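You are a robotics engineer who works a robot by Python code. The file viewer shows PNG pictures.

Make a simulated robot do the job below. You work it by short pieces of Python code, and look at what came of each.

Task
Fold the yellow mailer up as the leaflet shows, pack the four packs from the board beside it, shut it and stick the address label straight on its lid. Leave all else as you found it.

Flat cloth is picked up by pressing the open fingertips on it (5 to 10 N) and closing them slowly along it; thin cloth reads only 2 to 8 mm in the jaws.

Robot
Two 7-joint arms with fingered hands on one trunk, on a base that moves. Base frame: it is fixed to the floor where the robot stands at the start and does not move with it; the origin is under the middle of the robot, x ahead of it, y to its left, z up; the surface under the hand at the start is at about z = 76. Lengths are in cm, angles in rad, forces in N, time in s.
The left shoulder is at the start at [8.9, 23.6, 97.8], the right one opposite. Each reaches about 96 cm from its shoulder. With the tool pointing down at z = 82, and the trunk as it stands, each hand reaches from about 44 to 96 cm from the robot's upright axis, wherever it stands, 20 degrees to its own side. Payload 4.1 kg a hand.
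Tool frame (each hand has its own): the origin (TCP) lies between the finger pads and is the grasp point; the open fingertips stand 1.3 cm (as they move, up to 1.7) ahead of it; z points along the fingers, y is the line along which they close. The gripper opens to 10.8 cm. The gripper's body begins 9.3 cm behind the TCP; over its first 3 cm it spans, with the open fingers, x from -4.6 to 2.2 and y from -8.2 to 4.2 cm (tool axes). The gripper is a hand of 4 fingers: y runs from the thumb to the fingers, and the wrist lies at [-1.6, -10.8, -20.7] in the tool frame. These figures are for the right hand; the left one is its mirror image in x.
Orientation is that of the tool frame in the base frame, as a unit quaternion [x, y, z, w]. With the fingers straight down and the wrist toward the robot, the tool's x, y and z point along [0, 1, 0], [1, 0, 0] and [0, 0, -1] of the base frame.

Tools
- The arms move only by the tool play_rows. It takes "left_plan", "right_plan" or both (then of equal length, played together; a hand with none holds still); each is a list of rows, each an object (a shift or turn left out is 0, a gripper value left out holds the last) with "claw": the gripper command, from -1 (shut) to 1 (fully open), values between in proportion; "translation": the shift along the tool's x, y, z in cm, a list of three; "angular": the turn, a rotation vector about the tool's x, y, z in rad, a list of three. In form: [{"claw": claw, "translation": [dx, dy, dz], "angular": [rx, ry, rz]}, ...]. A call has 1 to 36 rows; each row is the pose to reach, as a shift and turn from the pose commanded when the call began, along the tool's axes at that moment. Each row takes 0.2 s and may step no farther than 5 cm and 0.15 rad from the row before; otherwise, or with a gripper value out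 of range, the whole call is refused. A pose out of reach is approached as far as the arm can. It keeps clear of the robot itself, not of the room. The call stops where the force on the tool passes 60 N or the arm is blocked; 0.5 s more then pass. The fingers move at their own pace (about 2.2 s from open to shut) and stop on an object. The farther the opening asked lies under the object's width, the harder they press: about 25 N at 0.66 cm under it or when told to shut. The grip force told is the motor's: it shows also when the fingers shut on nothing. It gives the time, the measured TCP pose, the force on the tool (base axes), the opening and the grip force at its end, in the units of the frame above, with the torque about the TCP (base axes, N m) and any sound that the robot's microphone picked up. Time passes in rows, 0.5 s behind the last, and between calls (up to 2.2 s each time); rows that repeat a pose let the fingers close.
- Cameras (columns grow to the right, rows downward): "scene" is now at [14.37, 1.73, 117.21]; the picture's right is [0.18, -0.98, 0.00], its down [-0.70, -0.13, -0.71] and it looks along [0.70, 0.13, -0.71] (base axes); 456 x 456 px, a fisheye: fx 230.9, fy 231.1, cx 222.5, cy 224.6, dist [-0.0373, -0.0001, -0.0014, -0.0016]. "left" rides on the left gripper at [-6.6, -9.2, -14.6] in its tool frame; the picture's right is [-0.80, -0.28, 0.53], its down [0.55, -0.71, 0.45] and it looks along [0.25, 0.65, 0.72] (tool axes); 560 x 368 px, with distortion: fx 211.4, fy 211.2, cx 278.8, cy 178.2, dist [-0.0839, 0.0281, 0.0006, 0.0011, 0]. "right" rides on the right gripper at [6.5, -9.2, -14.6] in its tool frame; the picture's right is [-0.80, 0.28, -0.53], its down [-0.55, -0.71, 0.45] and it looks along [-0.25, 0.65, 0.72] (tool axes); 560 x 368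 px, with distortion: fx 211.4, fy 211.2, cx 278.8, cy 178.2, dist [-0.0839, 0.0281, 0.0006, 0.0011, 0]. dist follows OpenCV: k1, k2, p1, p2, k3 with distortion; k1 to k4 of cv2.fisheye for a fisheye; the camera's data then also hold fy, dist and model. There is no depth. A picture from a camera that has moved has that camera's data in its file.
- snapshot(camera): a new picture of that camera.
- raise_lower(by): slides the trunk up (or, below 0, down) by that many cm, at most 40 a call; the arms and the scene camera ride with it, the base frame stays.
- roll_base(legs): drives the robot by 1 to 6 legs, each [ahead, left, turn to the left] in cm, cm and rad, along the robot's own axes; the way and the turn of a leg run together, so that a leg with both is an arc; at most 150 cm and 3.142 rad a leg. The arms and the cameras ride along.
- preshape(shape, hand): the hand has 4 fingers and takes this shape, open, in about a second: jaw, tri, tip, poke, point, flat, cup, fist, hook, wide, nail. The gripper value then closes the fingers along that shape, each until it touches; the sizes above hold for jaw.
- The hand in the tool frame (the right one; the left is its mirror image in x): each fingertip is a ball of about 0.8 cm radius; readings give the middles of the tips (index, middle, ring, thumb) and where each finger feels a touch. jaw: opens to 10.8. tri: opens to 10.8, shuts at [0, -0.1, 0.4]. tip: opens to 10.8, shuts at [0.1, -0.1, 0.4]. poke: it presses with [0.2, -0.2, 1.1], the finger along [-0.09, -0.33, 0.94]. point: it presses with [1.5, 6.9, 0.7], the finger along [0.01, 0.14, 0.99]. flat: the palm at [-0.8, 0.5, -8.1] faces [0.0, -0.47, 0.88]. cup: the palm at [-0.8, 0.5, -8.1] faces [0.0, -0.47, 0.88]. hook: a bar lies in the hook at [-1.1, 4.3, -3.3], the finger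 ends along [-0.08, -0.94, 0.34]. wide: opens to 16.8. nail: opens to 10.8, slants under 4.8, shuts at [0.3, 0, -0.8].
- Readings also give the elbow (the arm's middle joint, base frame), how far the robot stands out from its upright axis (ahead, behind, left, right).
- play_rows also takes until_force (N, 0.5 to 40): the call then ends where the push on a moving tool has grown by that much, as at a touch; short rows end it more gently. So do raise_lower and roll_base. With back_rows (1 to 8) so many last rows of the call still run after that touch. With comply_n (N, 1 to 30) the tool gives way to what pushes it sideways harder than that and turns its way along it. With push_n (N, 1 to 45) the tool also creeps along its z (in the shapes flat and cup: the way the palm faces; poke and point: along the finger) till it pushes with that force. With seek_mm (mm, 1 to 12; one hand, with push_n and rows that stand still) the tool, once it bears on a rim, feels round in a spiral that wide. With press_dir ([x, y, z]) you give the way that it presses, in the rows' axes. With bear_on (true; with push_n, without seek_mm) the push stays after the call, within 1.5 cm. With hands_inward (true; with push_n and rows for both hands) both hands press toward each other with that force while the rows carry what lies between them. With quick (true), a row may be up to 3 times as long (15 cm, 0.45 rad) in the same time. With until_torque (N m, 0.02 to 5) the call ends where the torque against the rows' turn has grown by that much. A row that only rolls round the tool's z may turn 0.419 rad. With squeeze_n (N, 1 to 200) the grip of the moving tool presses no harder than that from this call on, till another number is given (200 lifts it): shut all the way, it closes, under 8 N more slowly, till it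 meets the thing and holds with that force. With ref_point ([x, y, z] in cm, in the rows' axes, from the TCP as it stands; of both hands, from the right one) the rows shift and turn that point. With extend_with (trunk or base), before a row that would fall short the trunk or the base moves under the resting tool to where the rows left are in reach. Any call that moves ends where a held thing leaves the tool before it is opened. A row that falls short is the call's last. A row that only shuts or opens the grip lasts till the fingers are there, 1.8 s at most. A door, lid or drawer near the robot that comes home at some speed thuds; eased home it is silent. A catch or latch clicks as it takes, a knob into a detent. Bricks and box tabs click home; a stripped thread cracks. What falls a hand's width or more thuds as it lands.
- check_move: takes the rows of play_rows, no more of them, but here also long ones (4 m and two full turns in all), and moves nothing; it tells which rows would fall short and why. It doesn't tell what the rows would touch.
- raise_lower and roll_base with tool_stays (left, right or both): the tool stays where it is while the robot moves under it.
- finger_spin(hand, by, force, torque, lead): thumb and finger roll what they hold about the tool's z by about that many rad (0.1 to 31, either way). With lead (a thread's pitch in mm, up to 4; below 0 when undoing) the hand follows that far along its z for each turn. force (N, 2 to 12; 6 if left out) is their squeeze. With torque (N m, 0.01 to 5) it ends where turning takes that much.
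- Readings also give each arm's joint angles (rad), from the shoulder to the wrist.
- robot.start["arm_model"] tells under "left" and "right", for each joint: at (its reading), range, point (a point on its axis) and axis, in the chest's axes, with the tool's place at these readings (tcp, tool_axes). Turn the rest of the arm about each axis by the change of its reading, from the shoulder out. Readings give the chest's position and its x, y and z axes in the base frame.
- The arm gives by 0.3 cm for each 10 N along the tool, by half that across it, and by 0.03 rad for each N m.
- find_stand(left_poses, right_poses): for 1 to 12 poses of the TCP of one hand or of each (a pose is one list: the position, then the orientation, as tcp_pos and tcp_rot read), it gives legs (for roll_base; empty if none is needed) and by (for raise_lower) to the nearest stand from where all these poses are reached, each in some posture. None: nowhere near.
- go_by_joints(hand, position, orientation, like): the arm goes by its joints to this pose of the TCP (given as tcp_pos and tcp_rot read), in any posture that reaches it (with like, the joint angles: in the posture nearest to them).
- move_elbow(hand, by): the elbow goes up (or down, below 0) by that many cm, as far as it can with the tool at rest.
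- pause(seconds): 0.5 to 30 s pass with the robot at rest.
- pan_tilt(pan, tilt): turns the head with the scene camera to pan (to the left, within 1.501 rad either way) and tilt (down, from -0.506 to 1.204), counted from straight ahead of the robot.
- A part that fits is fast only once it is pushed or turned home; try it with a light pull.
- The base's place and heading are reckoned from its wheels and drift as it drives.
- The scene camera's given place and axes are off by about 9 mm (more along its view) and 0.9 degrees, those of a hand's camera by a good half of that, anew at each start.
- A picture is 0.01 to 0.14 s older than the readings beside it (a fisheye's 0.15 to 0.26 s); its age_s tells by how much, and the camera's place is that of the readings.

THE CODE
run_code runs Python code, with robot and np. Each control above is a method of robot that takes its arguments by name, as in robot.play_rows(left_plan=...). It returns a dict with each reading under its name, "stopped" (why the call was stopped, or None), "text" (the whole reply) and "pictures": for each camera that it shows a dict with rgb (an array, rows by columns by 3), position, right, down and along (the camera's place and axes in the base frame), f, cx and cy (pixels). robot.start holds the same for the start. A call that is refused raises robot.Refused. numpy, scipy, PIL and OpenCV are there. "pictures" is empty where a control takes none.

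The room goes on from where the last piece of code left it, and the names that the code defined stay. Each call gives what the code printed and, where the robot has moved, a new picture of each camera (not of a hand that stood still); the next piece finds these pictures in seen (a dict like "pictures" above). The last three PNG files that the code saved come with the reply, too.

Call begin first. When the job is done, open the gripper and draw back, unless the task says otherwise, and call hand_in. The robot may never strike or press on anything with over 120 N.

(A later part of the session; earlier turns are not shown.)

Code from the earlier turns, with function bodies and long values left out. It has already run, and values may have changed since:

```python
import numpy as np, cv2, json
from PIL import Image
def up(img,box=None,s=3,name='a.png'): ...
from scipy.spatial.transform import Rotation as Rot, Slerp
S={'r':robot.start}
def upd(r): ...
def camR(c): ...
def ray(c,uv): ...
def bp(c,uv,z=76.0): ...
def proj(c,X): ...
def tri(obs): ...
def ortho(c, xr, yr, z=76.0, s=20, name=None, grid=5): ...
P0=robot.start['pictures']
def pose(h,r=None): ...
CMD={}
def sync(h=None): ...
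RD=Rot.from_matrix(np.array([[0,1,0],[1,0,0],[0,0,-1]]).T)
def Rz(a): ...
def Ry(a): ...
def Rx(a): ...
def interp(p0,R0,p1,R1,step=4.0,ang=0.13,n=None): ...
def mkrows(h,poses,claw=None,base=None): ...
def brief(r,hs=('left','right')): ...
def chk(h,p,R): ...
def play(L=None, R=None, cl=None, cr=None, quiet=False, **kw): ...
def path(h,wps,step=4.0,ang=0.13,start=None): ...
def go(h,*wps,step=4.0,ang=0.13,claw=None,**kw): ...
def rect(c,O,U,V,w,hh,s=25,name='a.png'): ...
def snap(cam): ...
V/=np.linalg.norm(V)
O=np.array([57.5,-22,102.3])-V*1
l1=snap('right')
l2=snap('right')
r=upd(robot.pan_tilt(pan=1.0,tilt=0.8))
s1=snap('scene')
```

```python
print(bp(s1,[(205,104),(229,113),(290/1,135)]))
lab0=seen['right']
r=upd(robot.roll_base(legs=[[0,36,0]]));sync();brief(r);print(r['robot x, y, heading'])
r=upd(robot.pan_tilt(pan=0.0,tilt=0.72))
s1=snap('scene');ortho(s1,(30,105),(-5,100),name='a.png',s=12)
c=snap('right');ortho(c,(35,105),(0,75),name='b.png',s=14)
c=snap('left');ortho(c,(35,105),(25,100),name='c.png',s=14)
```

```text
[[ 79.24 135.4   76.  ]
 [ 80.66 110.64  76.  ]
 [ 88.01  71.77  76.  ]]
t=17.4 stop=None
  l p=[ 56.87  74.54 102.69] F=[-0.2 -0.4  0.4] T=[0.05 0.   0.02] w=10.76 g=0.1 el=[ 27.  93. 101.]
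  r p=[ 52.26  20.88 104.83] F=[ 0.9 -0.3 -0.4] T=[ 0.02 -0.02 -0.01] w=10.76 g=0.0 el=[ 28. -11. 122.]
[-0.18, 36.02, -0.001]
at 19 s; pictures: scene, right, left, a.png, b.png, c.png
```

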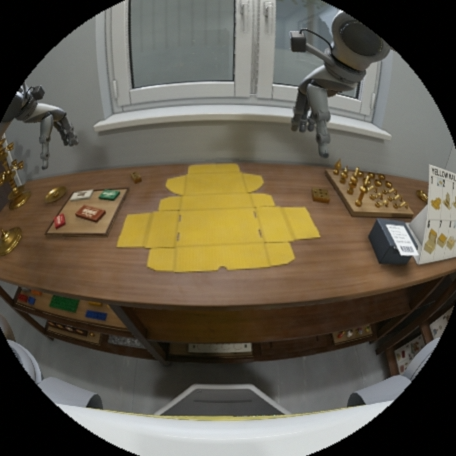

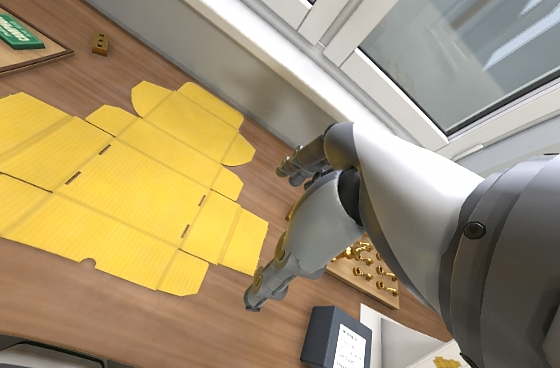

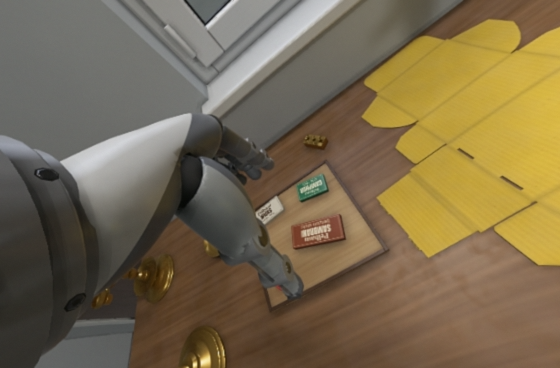

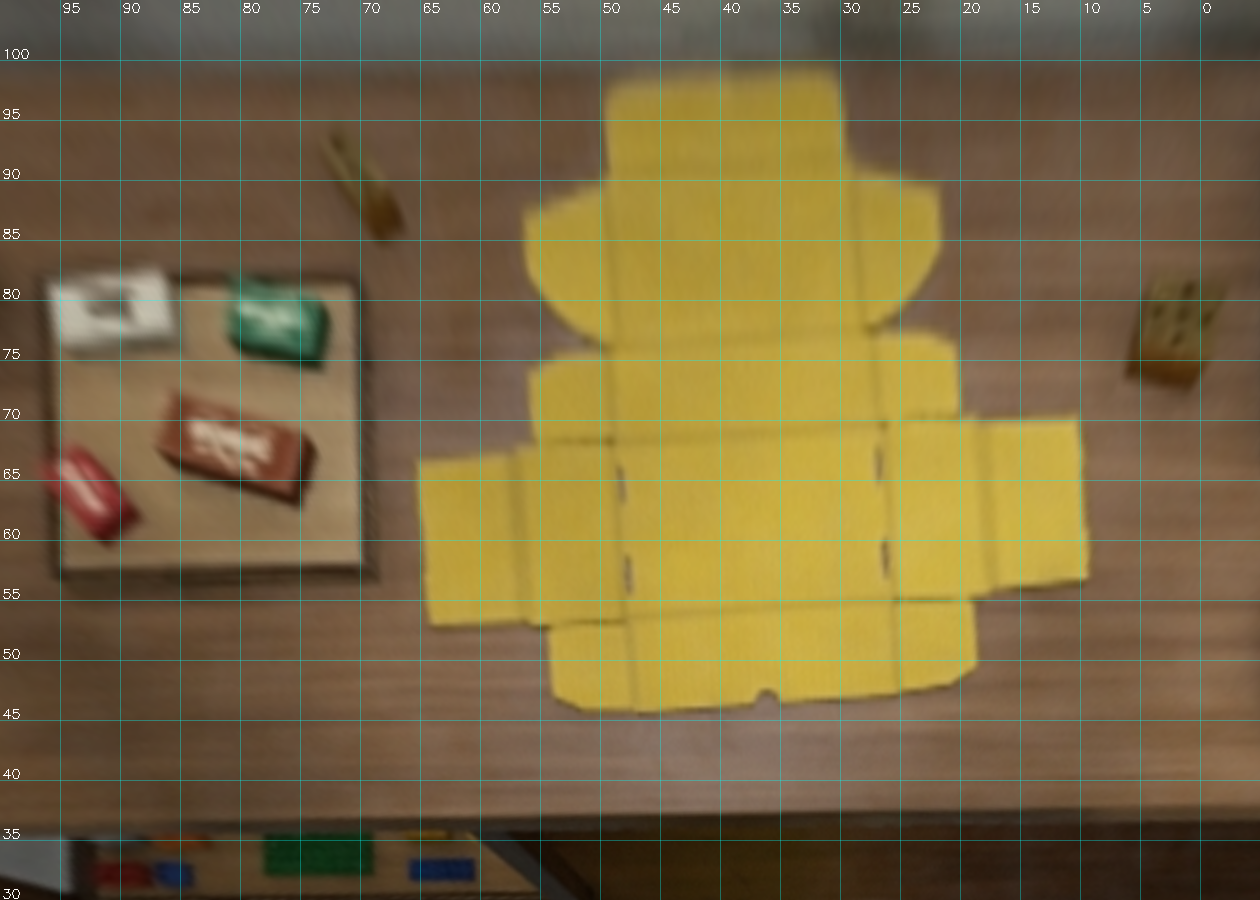

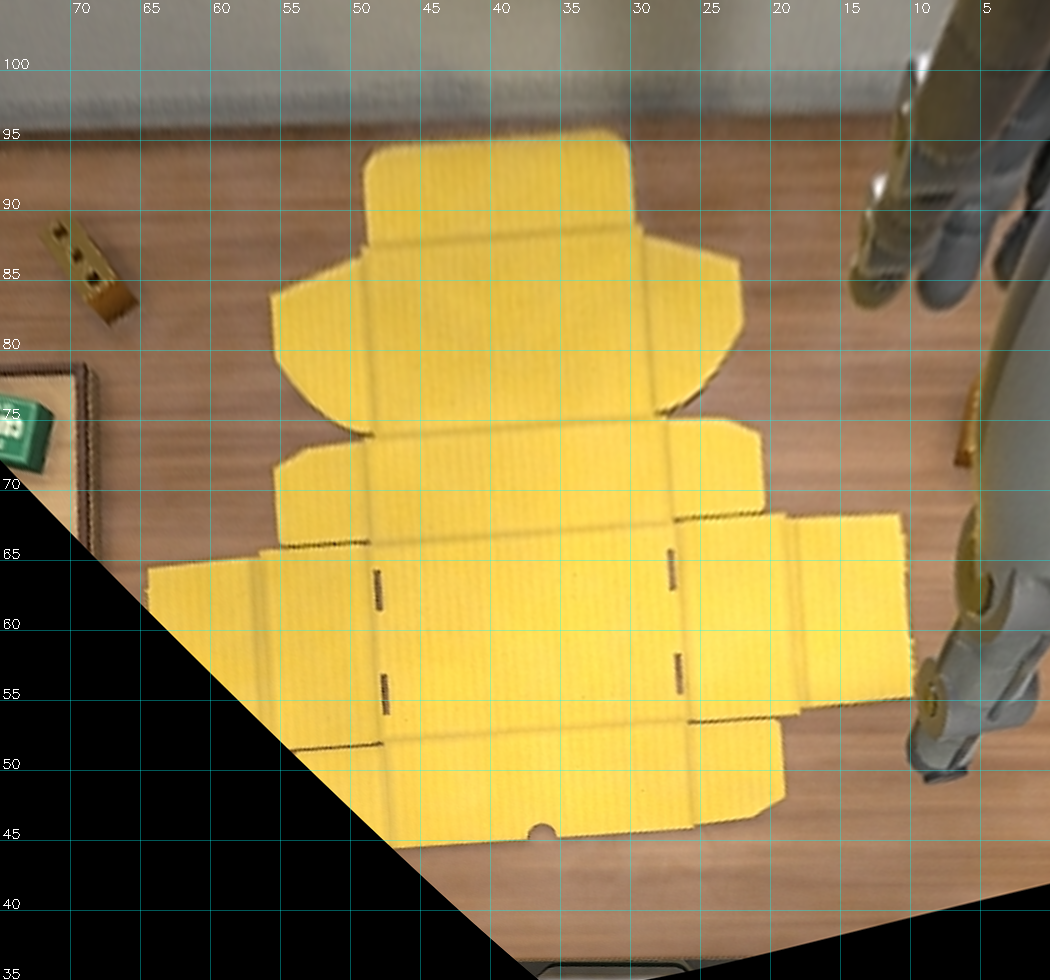

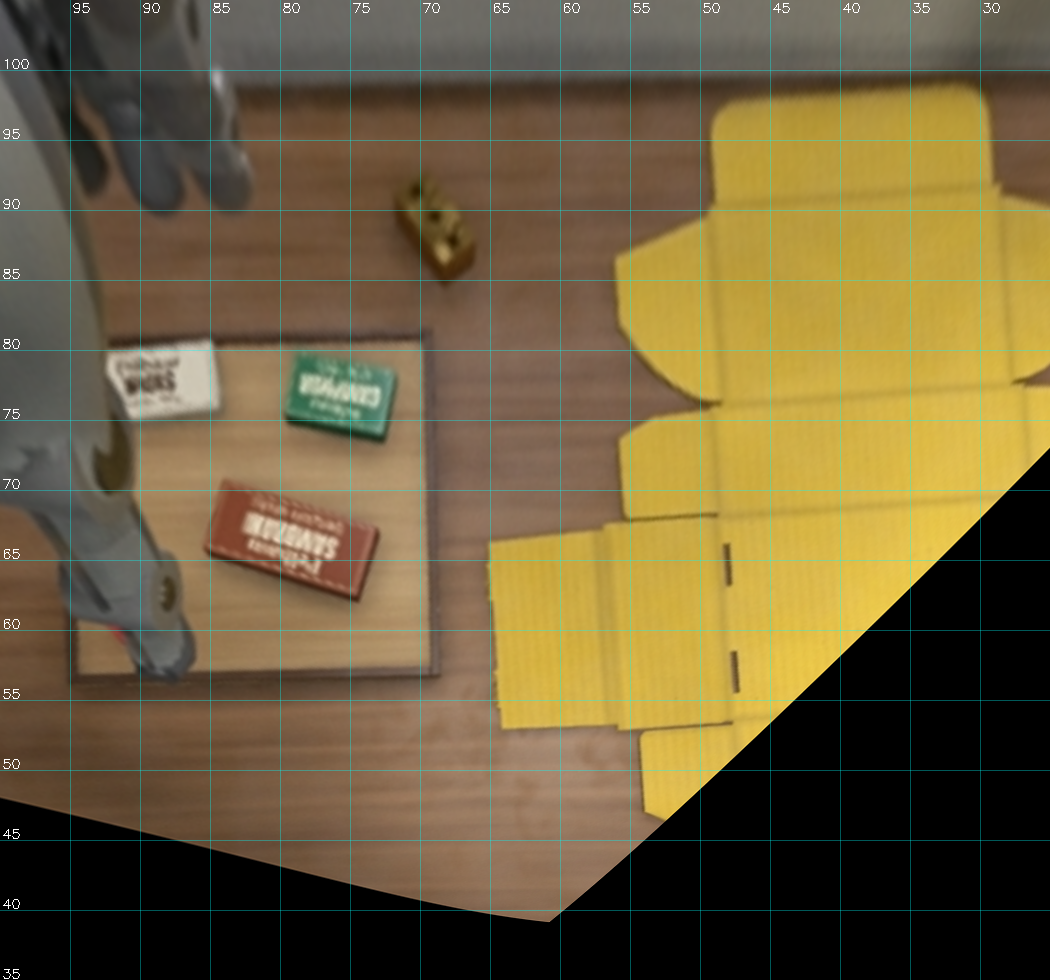

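```python
VIEWS=[]
def both(Lw,Rw,step=4.0,ang=0.13,**kw):
    # synchronous waypoints
    L=[];R=[];pl,Rl=CMD['left'];pr,Rr=CMD['right']
    for a,b in zip(Lw,Rw):
        a=a or (pl,Rl); b=b or (pr,Rr)
        Ra=a[1] if len(a)>1 and a[1] is not None else Rl; Rb=b[1] if len(b)>1 and b[1] is not None else Rr
        n=max(len(interp(pl,Rl,a[0],Ra,step,ang)),len(interp(pr,Rr,b[0],Rb,step,ang)))
        L+=[(p,q,a[2] if len(a)>2 else None) for p,q in interp(pl,Rl,a[0],Ra,n=n)]
        R+=[(p,q,b[2] if len(b)>2 else None) for p,q in interp(pr,Rr,b[0],Rb,n=n)]
        pl,Rl=np.array(a[0],float),Ra;pr,Rr=np.array(b[0],float),Rb
    return play(L=L,R=R,**kw)
def grab():
    r=upd(robot.pause(seconds=0.5))
    d={'r':r}
    for cam in('left','right','scene'): d[cam]=snap(cam)
    return d
VIEWS.append(grab())
for (x,dy,z,yaw) in [(55,22,92,0),(62,20,86,-35),(66,22,90,-65),(52,16,97,20),(52,14,83,-5)]:
    both([((x,37+dy,z),Rz(yaw)*RD)],[((x,37-dy,z),Rz(-yaw)*RD)])
    VIEWS.append(grab())
im=np.vstack([np.hstack([v['left']['rgb'],v['right']['rgb']]) for v in VIEWS[1:5]])
Image.fromarray(im).save('a.png')
```

```text
t=21.6 stop=None
  l p=[54.9  58.9  91.74] F=[0.1 0.  0.2] T=[ 0.02  0.02 -0.01] w=10.76 g=0.0 el=[33. 89. 98.]
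  r p=[55.06 14.89 91.87] F=[-1.1  0.4  0.6] T=[-0.02 -0.01  0.01] w=10.76 g=0.1 el=[ 28. -16. 116.]
  left joints allow a turn about the tool's z of: [4.189, -2.443]
  right joints allow a turn about the tool's z of: [5.585, -0.524]
t=24.3 stop=None
  l p=[61.83 56.88 85.72] F=[ 1.1 -1.3 -0.2] T=[-0.05 -0.02 -0.05] w=10.76 g=0.0 el=[34. 89. 93.]
  r p=[61.93 17.12 86.2 ] F=[0.5 0.2 0.7] T=[-0.03  0.02  0.02] w=10.76 g=0.0 el=[ 32. -16. 110.]
  left joints allow a turn about the tool's z of: [3.491, -2.443]
  right joints allow a turn about the tool's z of: [6.283, 0.0]
!! left off by 5.13 cm 0.415 rad
!! right off by 5.17 cm 0.472 rad
t=25.8 stop=None
  l p=[62.44 57.52 86.62] F=[-0.4 -0.5  1.3] T=[0.02 0.02 0.02] w=10.76 g=0.0 el=[34. 89. 93.]
  r p=[62.43 16.91 86.78] F=[ 0.1  0.6 -0.5] T=[0.01 0.01 0.  ] w=10.76 g=0.1 el=[ 34. -16. 103.]
  right hand out of reach, approached as far as the arm can: row 1 (row 1: joint 7 at its end (1 is at the shoulder); short by 0.6 cm and 0.052 rad)
  left joints allow a turn about the tool's z of: [3.316, -3.142]
  right joints allow a turn about the tool's z of: [6.283, 0.0]
t=29.1 stop=stopped in row 12 (left hand): the arm was blocked (hand on the other arm); the commanded pose is now the measured one
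  l p=[53.79 48.09 93.26] F=[ 0.3  0.2 -0.4] T=[-0.06  0.01 -0.01] w=10.77 g=0.2 el=[ 40.  80. 108.]
  r p=[53.99 26.4  92.43] F=[ 0.1 -1.3 -0.4] T=[0.07 0.   0.  ] w=10.77 g=0.0 el=[ 40.  -4. 114.]
  left hand out of reach, approached as far as the arm can: row 12 (row 12: the arm would meet the other arm; short by 1.1 cm and 0.105 rad)
  right hand out of reach, approached as far as the arm can: row 12 (row 12: the arm would meet the other arm; short by 0.8 cm and 0.07 rad)
  left joints allow a turn about the tool's z of: [4.887, -0.698]
  right joints allow a turn about the tool's z of: [0.349, -1.396]
  stops so far: 1
  stopped in row 12 (left hand): the arm was blocked (hand on the other arm); the commanded pose is now the measured one
t=31.9 stop=None
  l p=[52.01 51.27 83.23] F=[-0.9  1.1  0.3] T=[-0.01  0.01 -0.03] w=10.77 g=0.1 el=[38. 82. 86.]
  r p=[52.03 22.59 83.06] F=[ 0.  -0.7 -1.1] T=[0.03 0.   0.  ] w=10.77 g=0.1 el=[ 37. -12. 109.]
  left joints allow a turn about the tool's z of: [4.538, 0.0]
  right joints allow a turn about the tool's z of: [5.411, -0.698]
  stops so far: 1
at 32 s; pictures: scene, right, left, a.png
```

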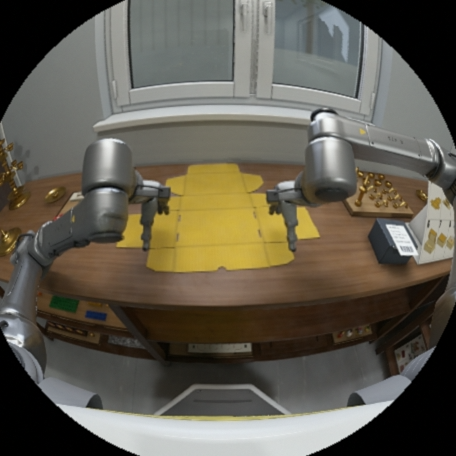

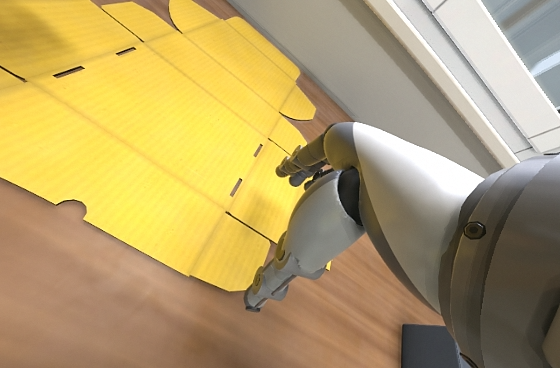

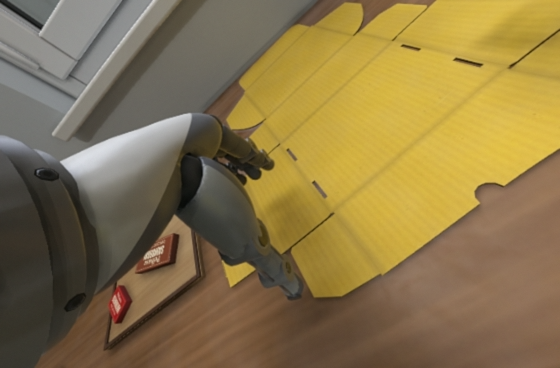

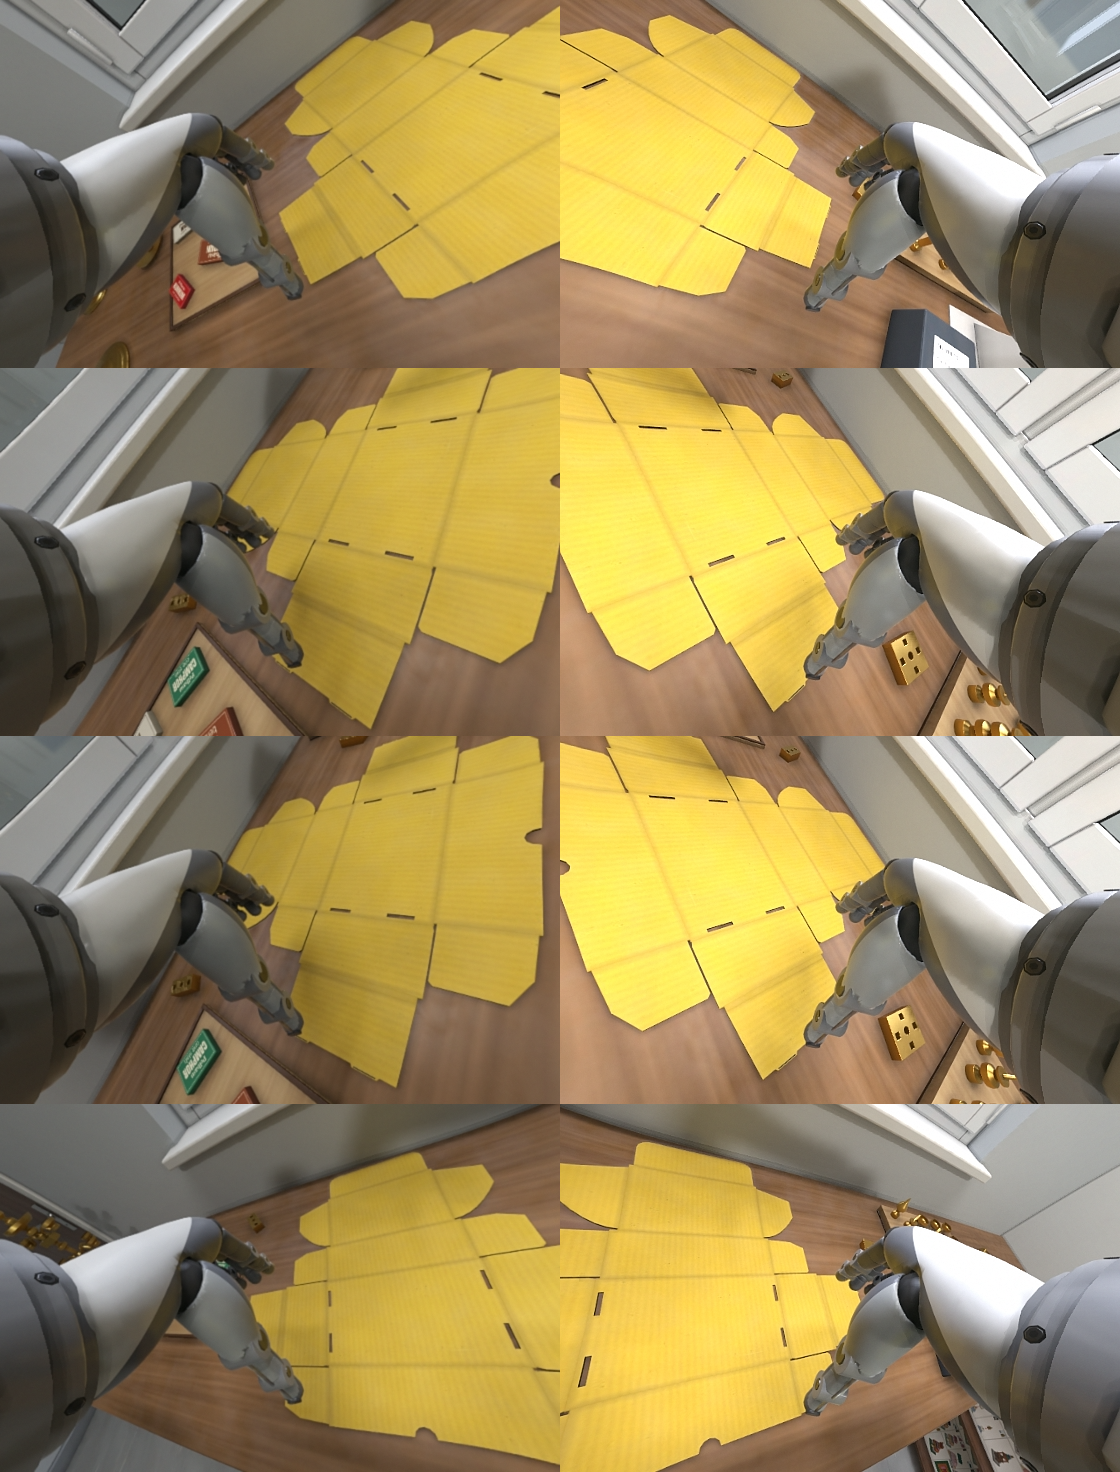

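```python
class Abort(Exception): pass
KNOWN=set(robot.start.keys())
def brief(r,hs=('left','right')):
    s='t=%.1f stop=%s'%(r['clock'],r['stopped'])
    for h in hs:
        s+='\n  %s p=%s F=%s T=%s w=%.2f g=%.1f el=%s q=%s'%(h[0],np.array(r[h+'_tcp_pos']),np.array(r[h+'_force']),np.array(r[h+'_wrist_torque']),r[h+'_width'],r[h+'_grip_force'],np.array(r[h+'_elbow']).round(),np.array(r[h+'_joint angles']).round(1))
    for k in r:
        if k not in KNOWN and 'joints allow' not in k and 'stops so far' not in k and not k.startswith('stopped in'): s+='\n  %s: %s'%(k,r[k])
    print(s)
def play(L=None,R=None,cl=None,cr=None,quiet=False,ok=False,**kw):
    n=max(len(L or []),len(R or []))
    if L and len(L)<n: L=L+[L[-1]]*(n-len(L))
    if R and len(R)<n: R=R+[R[-1]]*(n-len(R))
    i=0;bad=False
    while i<n:
        a={}
        if L: a['left_plan']=mkrows('left',L[i:i+36],cl)
        if R: a['right_plan']=mkrows('right',R[i:i+36],cr)
        r=upd(robot.play_rows(**a,**kw))
        short=any('out of reach' in k for k in r)
        for h,Q in (('left',L),('right',R)):
            if Q:
                q=Q[i:i+36][-1]
                if r['stopped'] or short or any(k in kw for k in('push_n','comply_n')): sync(h)
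                else:
                    CMD[h]=(np.array(q[0],float),q[1])
                    pm,Rm=pose(h)
                    e=np.linalg.norm(pm-q[0]);ea=(Rm.inv()*q[1]).magnitude()
                    if e>0.6 or ea>0.05: print('!! %s off by %.2f cm %.3f rad'%(h,e,ea))
        if short or (r['stopped'] and not ('until_force' in kw or ok)): bad=True
        if r['stopped'] or short: break
        i+=36
    if not quiet or bad: brief(r,[h for h,Q in (('left',L),('right',R)) if Q])
    if bad and not ok: raise Abort('stopped/short')
    return r
sync()
# ---- calibration
from scipy.optimize import least_squares
CAL={k:np.zeros(6) for k in('left','right','scene')}
def fix(c,cam,par=None):
    par=CAL[cam] if par is None else par
    Rm=camR(c);U,_,Vt=np.linalg.svd(Rm);Rm=U@Vt
    R2=Rm@Rot.from_rotvec(par[3:]).as_matrix()
    d=dict(c);d['position']=np.array(c['position'])+Rm@par[:3];d['right'],d['down'],d['along']=R2.T
    return d
def yel(im):
    f=im.astype(np.float32)+8
    return np.clip(((f[...,1]-f[...,2])/(f[...,1]+f[...,2])-0.15)/0.3,0,1.0)
def patch(c,X,half,s=20,z=None):
    a=np.arange(-half*s,half*s+1)/s
    A,B=np.meshgrid(a,a,indexing='ij')
    uv=proj(c,np.c_[X[0]+A.ravel(),X[1]+B.ravel(),np.full(A.size,X[2])]).reshape(*A.shape,2).astype(np.float32)
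    im=cv2.remap(c['rgb'],uv[...,0],uv[...,1],cv2.INTER_LINEAR)
    return im,uv
im=ortho(VIEWS[0]['right'],(40,100),(5,70),z=76.2,name='a.png',s=18,grid=0)
ortho(VIEWS[4]['left'],(40,100),(5,70),z=76.2,name='b.png',s=18,grid=0)
```

```text
at 32 s; pictures: a.png, b.png
```

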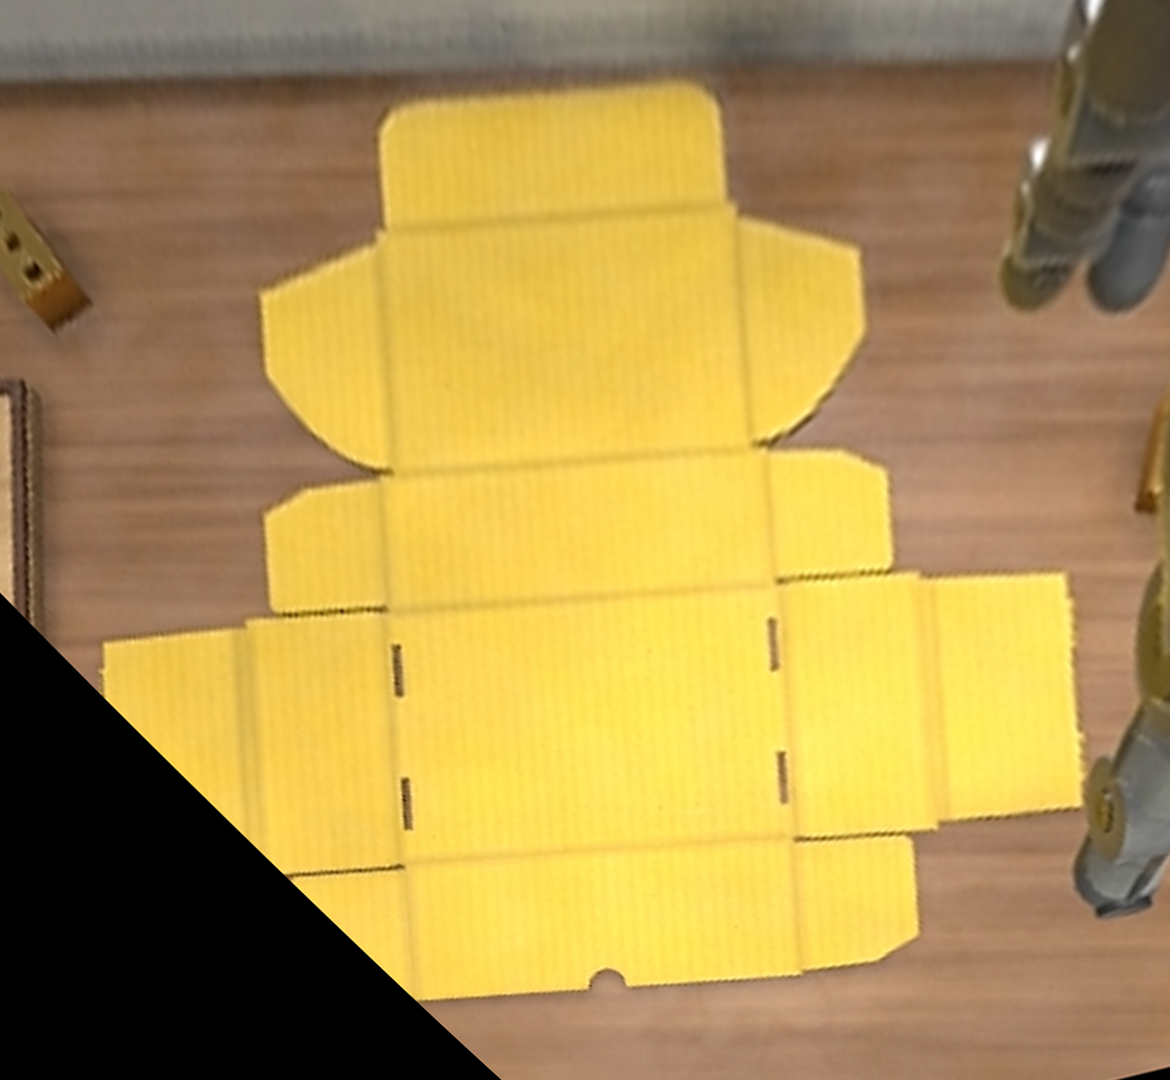

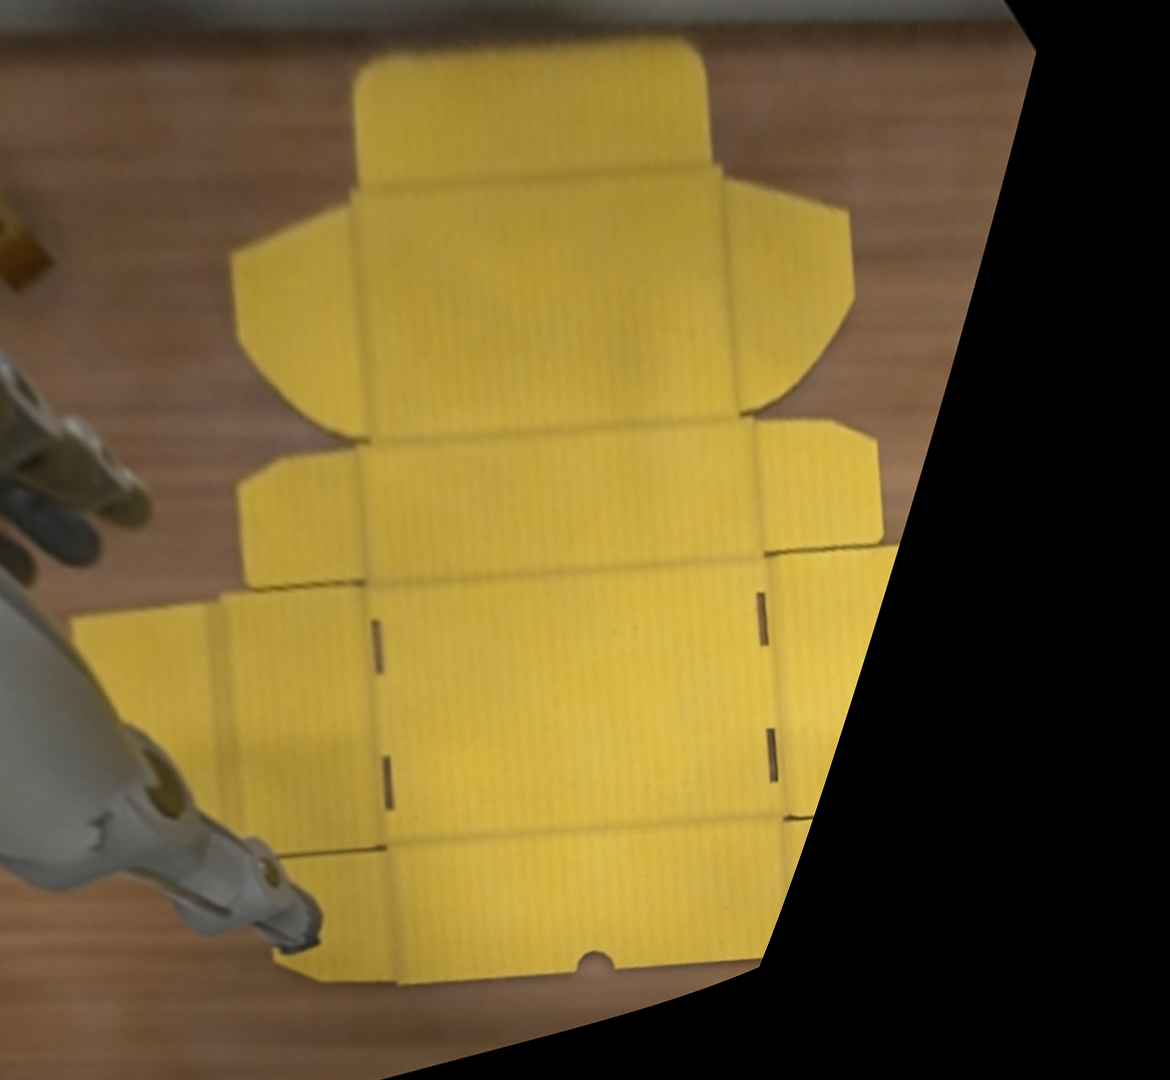

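```python
refpx={'sLb':(398,670),'sLf':(406,803),'sRb':(772,644),'sRf':(783,777),'notch':(607,974),'eRf':(905,950),'eRb':(870,460),'eLb':(280,500),
'dL':(262,297),'dR':(858,252),'tL':(388,112),'tR':(712,92),'iRb':(1064,575),'iRf':(1080,805),'iLb':(106,645),'cL':(380,472),'cR':(765,445),'slitR':(885,570),'slitL':(272,612),'slitRf':(915,832)}
ref=VIEWS[0]['right']
FX={k:np.array([100-v[1]/18,70-v[0]/18,76.2]) for k,v in refpx.items()}
ALLV=[(cam,v[cam]) for v in VIEWS for cam in('left','right')]+[('scene',VIEWS[0]['scene']),('left',P0['left']),('right',P0['right'])]
def collect(FX,FXref,srch):
    obs=[]
    for k,X in FX.items():
        T=yel(patch(ref,FXref[k],2)[0])
        for i,(cam,c) in enumerate(ALLV):
            cc=fix(c,cam)
            im,uv=patch(cc,X,2+srch)
            u0=proj(cc,X)[0]
            H,W=c['rgb'].shape[:2]
            if not(12<u0[0]<W-12 and 12<u0[1]<H-12): continue
            if ((X-cc['position'])@cc['along'])<0.45*np.linalg.norm(X-cc['position']): continue
            m=cv2.matchTemplate(yel(im),T,cv2.TM_CCOEFF_NORMED)
            _,mx,_,loc=cv2.minMaxLoc(m)
            if mx<(0.8 if k[0]!='s' else 0.65): continue
            p=uv[loc[1]+40,loc[0]+40]
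            if not(8<p[0]<W-8 and 8<p[1]<H-8): continue
            obs.append((k,i,p.astype(float)))
    return obs
FXref=dict(FX);keys=list(FX)
def solve(obs,FX):
    x0=np.r_[CAL['left'],CAL['right'],CAL['scene'],np.concatenate([FX[k] for k in keys]),76.2]
    def res(x):
        par={'left':x[:6],'right':x[6:12],'scene':x[12:18]};Xs=x[18:-1].reshape(-1,3)
        cs=[fix(c,cam,par[cam]) for cam,c in ALLV]
        out=[]
        for i,c in enumerate(cs):
            o=[(keys.index(k),p) for k,j,p in obs if j==i]
            if o: out.append(((proj(c,Xs[[a for a,_ in o]])-np.array([p for _,p in o]))/0.6).ravel())
        pr=np.r_[x[:3]/.4,x[3:6]/.008,x[6:9]/.4,x[9:12]/.008,x[12:15]/.7,x[15:18]/.012,(Xs[:,2]-x[-1])/np.array([.03 if k[0]=='s' and k[1]!='l' else .3 for k in keys])]
        return np.r_[np.concatenate(out),pr]
    s=least_squares(res,x0,loss='soft_l1')
    x=s.x
    CAL['left'],CAL['right'],CAL['scene']=x[:6],x[6:12],x[12:18]
    print(len(obs),'med res',np.median(abs(s.fun))*.6,'z',x[-1])
    return {k:x[18+3*i:21+3*i] for i,k in enumerate(keys)}
for sr in(3,1,1):
    obs=collect(FX,FXref,sr);FX=solve(obs,FX)
for k in CAL: print(k,CAL[k][:3],np.degrees(CAL[k][3:]))
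for k in keys: print(k,FX[k],sum(o[0]==k for o in obs))
```

```text
220 med res 0.379433019255643 z 75.67961570619343
209 med res 0.31260037219490044 z 75.77012321091624
207 med res 0.2911771875916429 z 75.6861468060694
left [ 0.57  0.7  -0.11] [-0.24  0.4   0.6 ]
right [ 0.18 -0.03 -0.21] [-0.08 -0.01  0.29]
scene [-0.54  0.27 -0.34] [-0.81  0.41  0.28]
sLb [63.19 48.25 75.7 ] 14
sLf [55.64 47.84 75.68] 12
sRb [64.52 27.08 75.69] 12
sRf [57.05 26.5  75.68] 10
notch [45.91 36.51 75.67] 8
eRf [47.21 19.58 75.69] 7
eRb [74.97 21.5  75.7 ] 13
eLb [72.8  54.88 75.74] 11
dL [84.38 55.86 75.73] 10
dR [86.61 22.11 75.78] 12
tL [94.98 48.65 75.62] 11
tR [95.57 30.33 75.84] 15
iRb [68.22 10.74 75.72] 6
iRf [55.4   9.28 75.65] 2
iLb [64.66 64.84 75.74] 6
cL [74.49 49.27 75.61] 12
cR [75.7  27.45 75.74] 15
slitR [68.76 20.68 75.63] 12
slitL [66.49 55.39 75.72] 9
slitRf [53.89 19.13 75.61] 10
at 32 s; pictures: none, as the robot has not moved
```

```python
ALLV=ALLV[:-2]
for sr in(1,1):
    obs=collect(FX,FXref,sr);FX=solve(obs,FX)
for k in CAL: print(k,CAL[k][:3],np.degrees(CAL[k][3:]))
print({k:FX[k].round(2).tolist() for k in keys[:5]})
AM=robot.start['arm_model']
def fk(h,q,r=None,dz=0):
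    r=r or S['r'];m=AM[h]
    Rc=np.array(r['chest axes']).T;pc=np.array(r['chest position'])+[0,0,dz]
    Rm=np.eye(3);t=np.zeros(3);pts=[];axs=[]
    for i in range(7):
        a=np.array(m['axis'][i]);a=a/np.linalg.norm(a);p=np.array(m['point'][i])
        pts.append(Rm@p+t);axs.append(Rm@a)
        E=Rot.from_rotvec(a*(q[i]-m['at'][i])).as_matrix()
        t=Rm@(p-E@p)+t;Rm=Rm@E
    tcp=Rm@np.array(m['tcp'])+t;Rt=Rm@np.array(m['tool_axes']).T
    return Rc@tcp+pc,Rot.from_matrix(Rc@Rt),np.array(pts)@Rc.T+pc,np.array(axs)@Rc.T
for h in('left','right'):
    p,R_,pts,_=fk(h,S['r'][h+'_joint angles']);print(p,pose(h)[0],(R_.inv()*pose(h)[1]).magnitude(),pts[3],S['r'][h+'_elbow'],S['r'][h+'_joint angles'])
    print(R_.inv().apply(pts-p))
RNG=np.array(AM['left']['range'])
def ik(h,p,R_,q0,dz=0,it=150,center=0.05):
    q=np.array(q0,float);mid=RNG.mean(1);half=(RNG[:,1]-RNG[:,0])/2
    for k in range(it):
        pp,RR,pts,ax=fk(h,q,dz=dz)
        e=np.r_[(np.array(p)-pp)/30,(R_*RR.inv()).as_rotvec()]
        J=np.vstack([np.cross(ax,pp-pts).T/30,ax.T])
        Ji=J.T@np.linalg.inv(J@J.T+1e-3*np.eye(6))
        g=-((q-mid)/half)**5
        dq=Ji@e+(np.eye(7)-np.linalg.pinv(J)@J)@g*center*4*(k<it-15)
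        n=np.abs(dq).max()
        if n>.3: dq*=.3/n
        q=np.clip(q+dq,RNG[:,0]+.01,RNG[:,1]-.01)
        if n<1e-3 : break
    pp,RR,pts,ax=fk(h,q,dz=dz)
    return q,np.linalg.norm(pp-p)+30*(R_*RR.inv()).magnitude(),pts
qA=[1.0,1.2,-0.3,1.7,1.4,-1.5,0.8]
for dz in(0,15,25):
  for (p,R_) in [((58,15,80),RD),((58,15,80),Rz(60)*RD),((58,15,80),Rz(90)*RD),((58,15,80),Rz(-45)*RD),((45,30,80),Ry(-45)*RD),((75,25,80),Rz(120)*RD)]:
    q,e,pts=ik('right',p,R_,qA,dz);print(dz,q,round(e,2),pts[3].round())
```

```text
182 med res 0.2827497352800492 z 75.62670410638539
182 med res 0.2708138355563392 z 75.62916545103002
left [ 0.63  0.55 -0.34] [-0.61  0.22  0.56]
right [ 0.35  0.09 -0.16] [ 0.1  -0.19  0.16]
scene [-0.16  0.24 -0.5 ] [-0.87  0.14  0.12]
{'sLb': [63.18, 48.26, 75.64], 'sLf': [55.6, 47.8, 75.62], 'sRb': [64.58, 26.97, 75.63], 'sRf': [57.09, 26.36, 75.63], 'notch': [45.85, 36.36, 75.64]}
[51.63 51.16 83.39] [52.01 51.27 83.23] 0.005953038759244233 [38.06 81.69 85.87] [37.91, 82.03, 85.61] [0.955, 0.833, -0.648, 2.519, 0.925, -2.014, 1.351]
[[ -1.54 -44.67 -12.51]
 [  5.68 -43.41 -13.21]
 [ 13.38 -35.81  -9.38]
 [ 29.55 -15.71  -1.43]
 [ 19.99 -13.64  -6.52]
 [  1.62 -10.82 -20.7 ]
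 [  1.62  -7.51 -16.31]]
[51.7  22.47 83.25] [52.03 22.58 83.05] 0.005383144464432384 [ 36.83 -12.05 108.96] [37.0, -11.97, 109.25] [1.635, 1.143, -1.3, 2.187, -1.934, 1.379, -1.775]
[[  0.29 -44.67 -13.42]
 [ -6.61 -43.09 -15.4 ]
 [-15.39 -36.18 -18.1 ]
 [-33.87 -17.69 -24.77]
 [-24.52 -11.86 -25.26]
 [ -1.62 -10.82 -20.7 ]
 [ -1.62  -7.51 -16.3 ]]
0 [ 1.32  1.27 -1.31  2.38  0.92 -1.33  1.51] 0.0 [ 33. -18. 102.]
0 [ 1.    1.25 -0.8   2.15  1.57 -1.08  0.05] 0.0 [ 30. -20.  95.]
0 [ 1.04  1.14 -0.74  1.93  1.93 -1.3  -0.61] 0.0 [ 33. -17.  94.]
0 [ 1.75  1.08 -1.72  2.3   1.2  -1.62  2.38] 0.0 [ 38. -10. 111.]
0 [ 0.08 -0.02 -0.98  2.48 -0.99 -1.41  0.53] 0.0 [12. 15. 58.]
0 [ 1.55  0.36 -0.81  0.45  1.81 -1.83 -1.6 ] 0.0 [ 48.  13. 100.]
15 [ 0.86  1.08 -1.2   2.25  0.51 -1.34  1.45] 0.0 [ 32. -17. 102.]
15 [ 0.7   1.09 -0.82  2.08  1.27 -0.98 -0.03] 0.0 [ 29. -18. 100.]
15 [ 0.81  1.03 -0.8   1.89  1.71 -1.17 -0.73] 0.0 [ 32. -16. 101.]
15 [ 1.25  0.95 -1.59  2.2   0.8  -1.72  2.38] 0.0 [ 40. -10. 109.]
15 [-0.11  0.28 -1.    2.18 -1.16 -1.09  1.13] 0.0 [ 4.  4. 74.]
15 [ 1.28  0.32 -0.69  0.61  1.59 -1.7  -1.63] 1.62 [ 47.  11. 104.]
25 [ 0.54  0.87 -1.02  2.06  0.28 -1.29  1.26] 0.0 [ 27. -14. 100.]
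25 [ 0.54  0.93 -0.8   1.94  1.13 -0.95 -0.16] 0.0 [ 27. -16. 103.]
25 [ 0.68  0.91 -0.82  1.76  1.58 -1.12 -0.86] 0.0 [ 31. -14. 105.]
25 [ 0.85  0.8  -1.36  2.01  0.47 -1.77  2.18] 0.0 [ 36.  -9. 105.]
25 [-0.1   0.37 -1.03  1.91 -1.32 -1.03  1.53] 0.0 [ 5.  1. 85.]
25 [ 1.16  0.3  -0.76  0.6   1.58 -1.57 -1.71] 4.07 [ 45.  11. 110.]
at 32 s; pictures: none, as the robot has not moved
```

```python
r=upd(robot.raise_lower(by=15));sync();brief(r)
both([((60,58,104),RD)],[((60,10,106),RD)])
q,e,pts=ik('right',(60,10,106),Rz(20)*RD,qA);print(q,e,pts[3])
try:
    r=upd(robot.go_by_joints(hand='right',position=[60,10,106],orientation=list((Rz(20)*RD).as_quat()),like=[float(v) for v in q]));sync();brief(r)
except robot.Refused as ex: print(ex)
```

```text
t=34.8 stop=None
  l p=[52.13 51.2  98.07] F=[ 0.4 -0.5 -0.3] T=[-0.01  0.01  0.  ] w=10.77 g=0.0 el=[ 38.  82. 101.] q=[ 0.9  0.8 -0.6  2.5  0.9 -2.   1.3]
  r p=[52.15 22.62 98.05] F=[ 0.1 -0.3  1. ] T=[ 0.    0.03 -0.01] w=10.77 g=0.0 el=[ 37. -12. 124.] q=[ 1.6  1.1 -1.3  2.2 -1.9  1.4 -1.8]
t=36.4 stop=None
  l p=[ 60.13  58.09 103.92] F=[ 0.8  0.2 -0.1] T=[-0.01  0.    0.  ] w=10.77 g=0.1 el=[ 35.  87. 110.] q=[ 1.1  1.1 -0.7  2.3  1.1 -1.7  1.2]
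  r p=[ 60.06  10.01 105.71] F=[0.7 0.4 0.7] T=[ 0.01  0.02 -0.01] w=10.77 g=0.0 el=[ 29. -18. 126.] q=[ 1.6  1.4 -1.3  1.9 -1.7  1.2 -2.2]
[ 1.35  1.44 -1.04  2.22  1.38 -1.16  0.84] 3.082587292835633e-08 [ 27.65 -20.42 121.17]
t=41.7 stop=None
  l p=[ 59.99  58.18 103.94] F=[-0.3 -0.4  0. ] T=[-0.02  0.02 -0.03] w=10.77 g=0.0 el=[ 35.  87. 110.] q=[ 1.1  1.1 -0.7  2.3  1.1 -1.7  1.2]
  r p=[ 60.    10.08 105.92] F=[-0.4 -0.6 -0.1] T=[-0.02  0.   -0.03] w=10.77 g=0.0 el=[ 27. -20. 122.] q=[ 1.4  1.5 -1.1  2.2  1.4 -1.2  0.8]
at 42 s; pictures: scene, right, left
```

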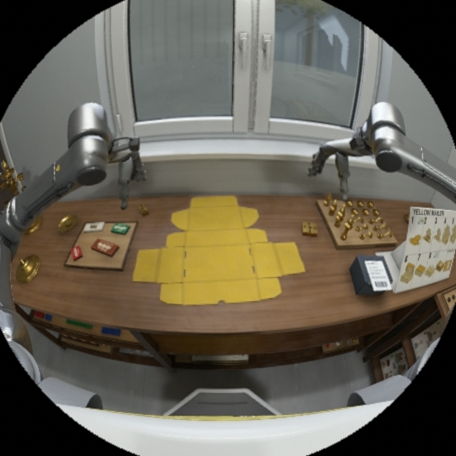

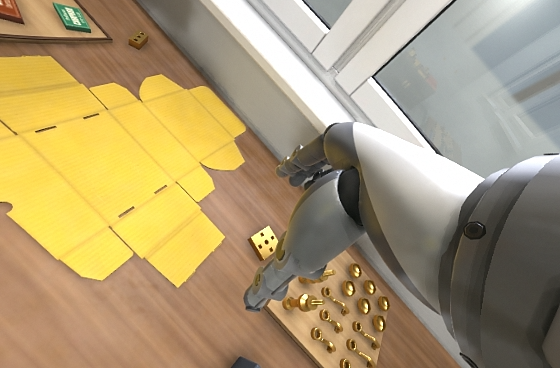

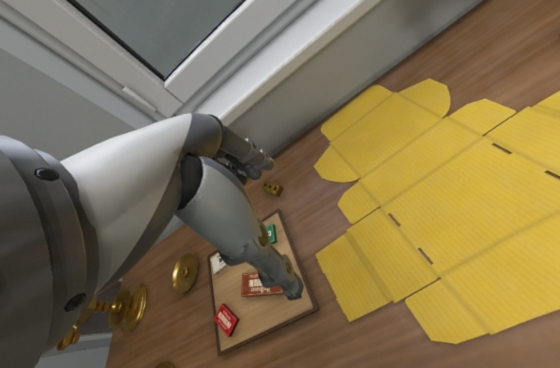

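```python
both([((55,62,92),RD),((54,62,85),RD)],[((62,25,102),Rz(10)*RD),((62,34,92),Rz(10)*RD)])
def hold(h,n,claw=None,**kw):
    Q=[CMD[h]]*n
    return play(L=Q,cl=claw,**kw) if h=='left' else play(R=Q,cr=claw,**kw)
def shape(h,s):
    r=upd(robot.preshape(shape=s,hand=h));return r
def cam(n): return fix(snap(n),n)
def persp(c,target,half=12,size=420,upv=(0,0,1)):
    # virtual upright pinhole view from c's position
    p=np.array(c['position']);d=np.array(target,float)-p;D=np.linalg.norm(d);d/=D
    rt=np.cross(d,upv);rt/=np.linalg.norm(rt);dn=np.cross(d,rt)
    a=np.linspace(-half,half,size);B,A=np.meshgrid(a,a,indexing='ij')
    X=np.array(target)+A.reshape(-1,1)*rt+B.reshape(-1,1)*dn
    uv=proj(c,X).reshape(size,size,2).astype(np.float32)
    return cv2.remap(c['rgb'],uv[...,0],uv[...,1],cv2.INTER_CUBIC)
ims=[];TIPS={}
for sh,cl in [('nail',1),('nail',-0.15),('nail',-0.6),('nail',-1),('poke',None),('point',None),('flat',None),('hook',None),('wide',None)]:
    if S['r']['right_shape']!=sh: shape('right',sh)
    if cl is not None: hold('right',2,cl,quiet=True);hold('right',4,quiet=True)
    r=S['r'];print(sh,cl,r['right_width'],r['right_fingertips'])
    im=persp(cam('left'),(62,34,96),13);cv2.putText(im,'%s %s'%(sh,cl),(5,20),0,.7,(255,0,0),2);ims.append(im)
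Image.fromarray(np.vstack([np.hstack(ims[i:i+3]) for i in(0,3,6)])).save('a.png')
```

```text
t=44.3 stop=None
  l p=[53.88 61.85 85.2 ] F=[ 0.2 -0.1  0.5] T=[-0.01  0.03 -0.02] w=10.77 g=0.1 el=[ 25.  92. 100.] q=[ 0.6  1.1 -0.8  2.4  0.6 -1.5  1.3]
  r p=[61.9  34.19 92.1 ] F=[ 0.   0.8 -0.4] T=[0.04 0.01 0.02] w=10.77 g=0.0 el=[ 44.  -3. 112.] q=[ 1.4  0.8 -1.3  2.1  0.8 -1.4  1.5]
nail 1 10.04 [[0.06, 6.05, 0.29], [-1.1, -0.43, -5.07], [-2.7, -0.64, -5.91], [-0.71, -6.11, 0.14]]
nail -0.15 4.56 [[-0.01, 3.02, -0.8], [-1.1, -0.43, -5.07], [-2.66, -0.74, -6.04], [-0.23, -3.05, -0.91]]
nail -0.6 2.08 [[0.22, 1.9, -0.76], [-0.95, -0.32, -5.13], [-2.66, -0.74, -6.04], [-0.03, -1.9, -0.83]]
nail -1 0.0 [[0.35, 0.4, -0.82], [-0.98, -0.23, -6.29], [-2.75, -0.38, -7.11], [0.29, -0.54, -1.0]]
poke None 0.0 [[0.23, 0.57, 0.58], [-0.95, -0.41, -4.78], [-2.68, -0.75, -5.65], [0.64, -0.04, -4.07]]
point None 0.0 [[1.59, 7.33, -0.27], [-1.07, -0.77, -5.87], [-2.74, -1.23, -6.11], [1.2, 3.61, -3.03]]
flat None 10.38 [[1.31, 10.2, -2.52], [-1.18, 10.57, -1.18], [-3.44, 9.6, -1.7], [1.37, 5.15, -2.88]]
hook None 3.98 [[1.0, 5.24, -1.21], [-1.09, 4.4, -0.93], [-3.11, 3.74, -1.6], [1.25, 4.79, -2.36]]
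wide None 15.78 [[0.87, 9.06, -1.93], [-0.95, 8.93, -1.7], [-2.63, 8.95, -2.1], [-1.01, -8.4, -1.13]]
at 61 s; pictures: scene, right, left, a.png
```

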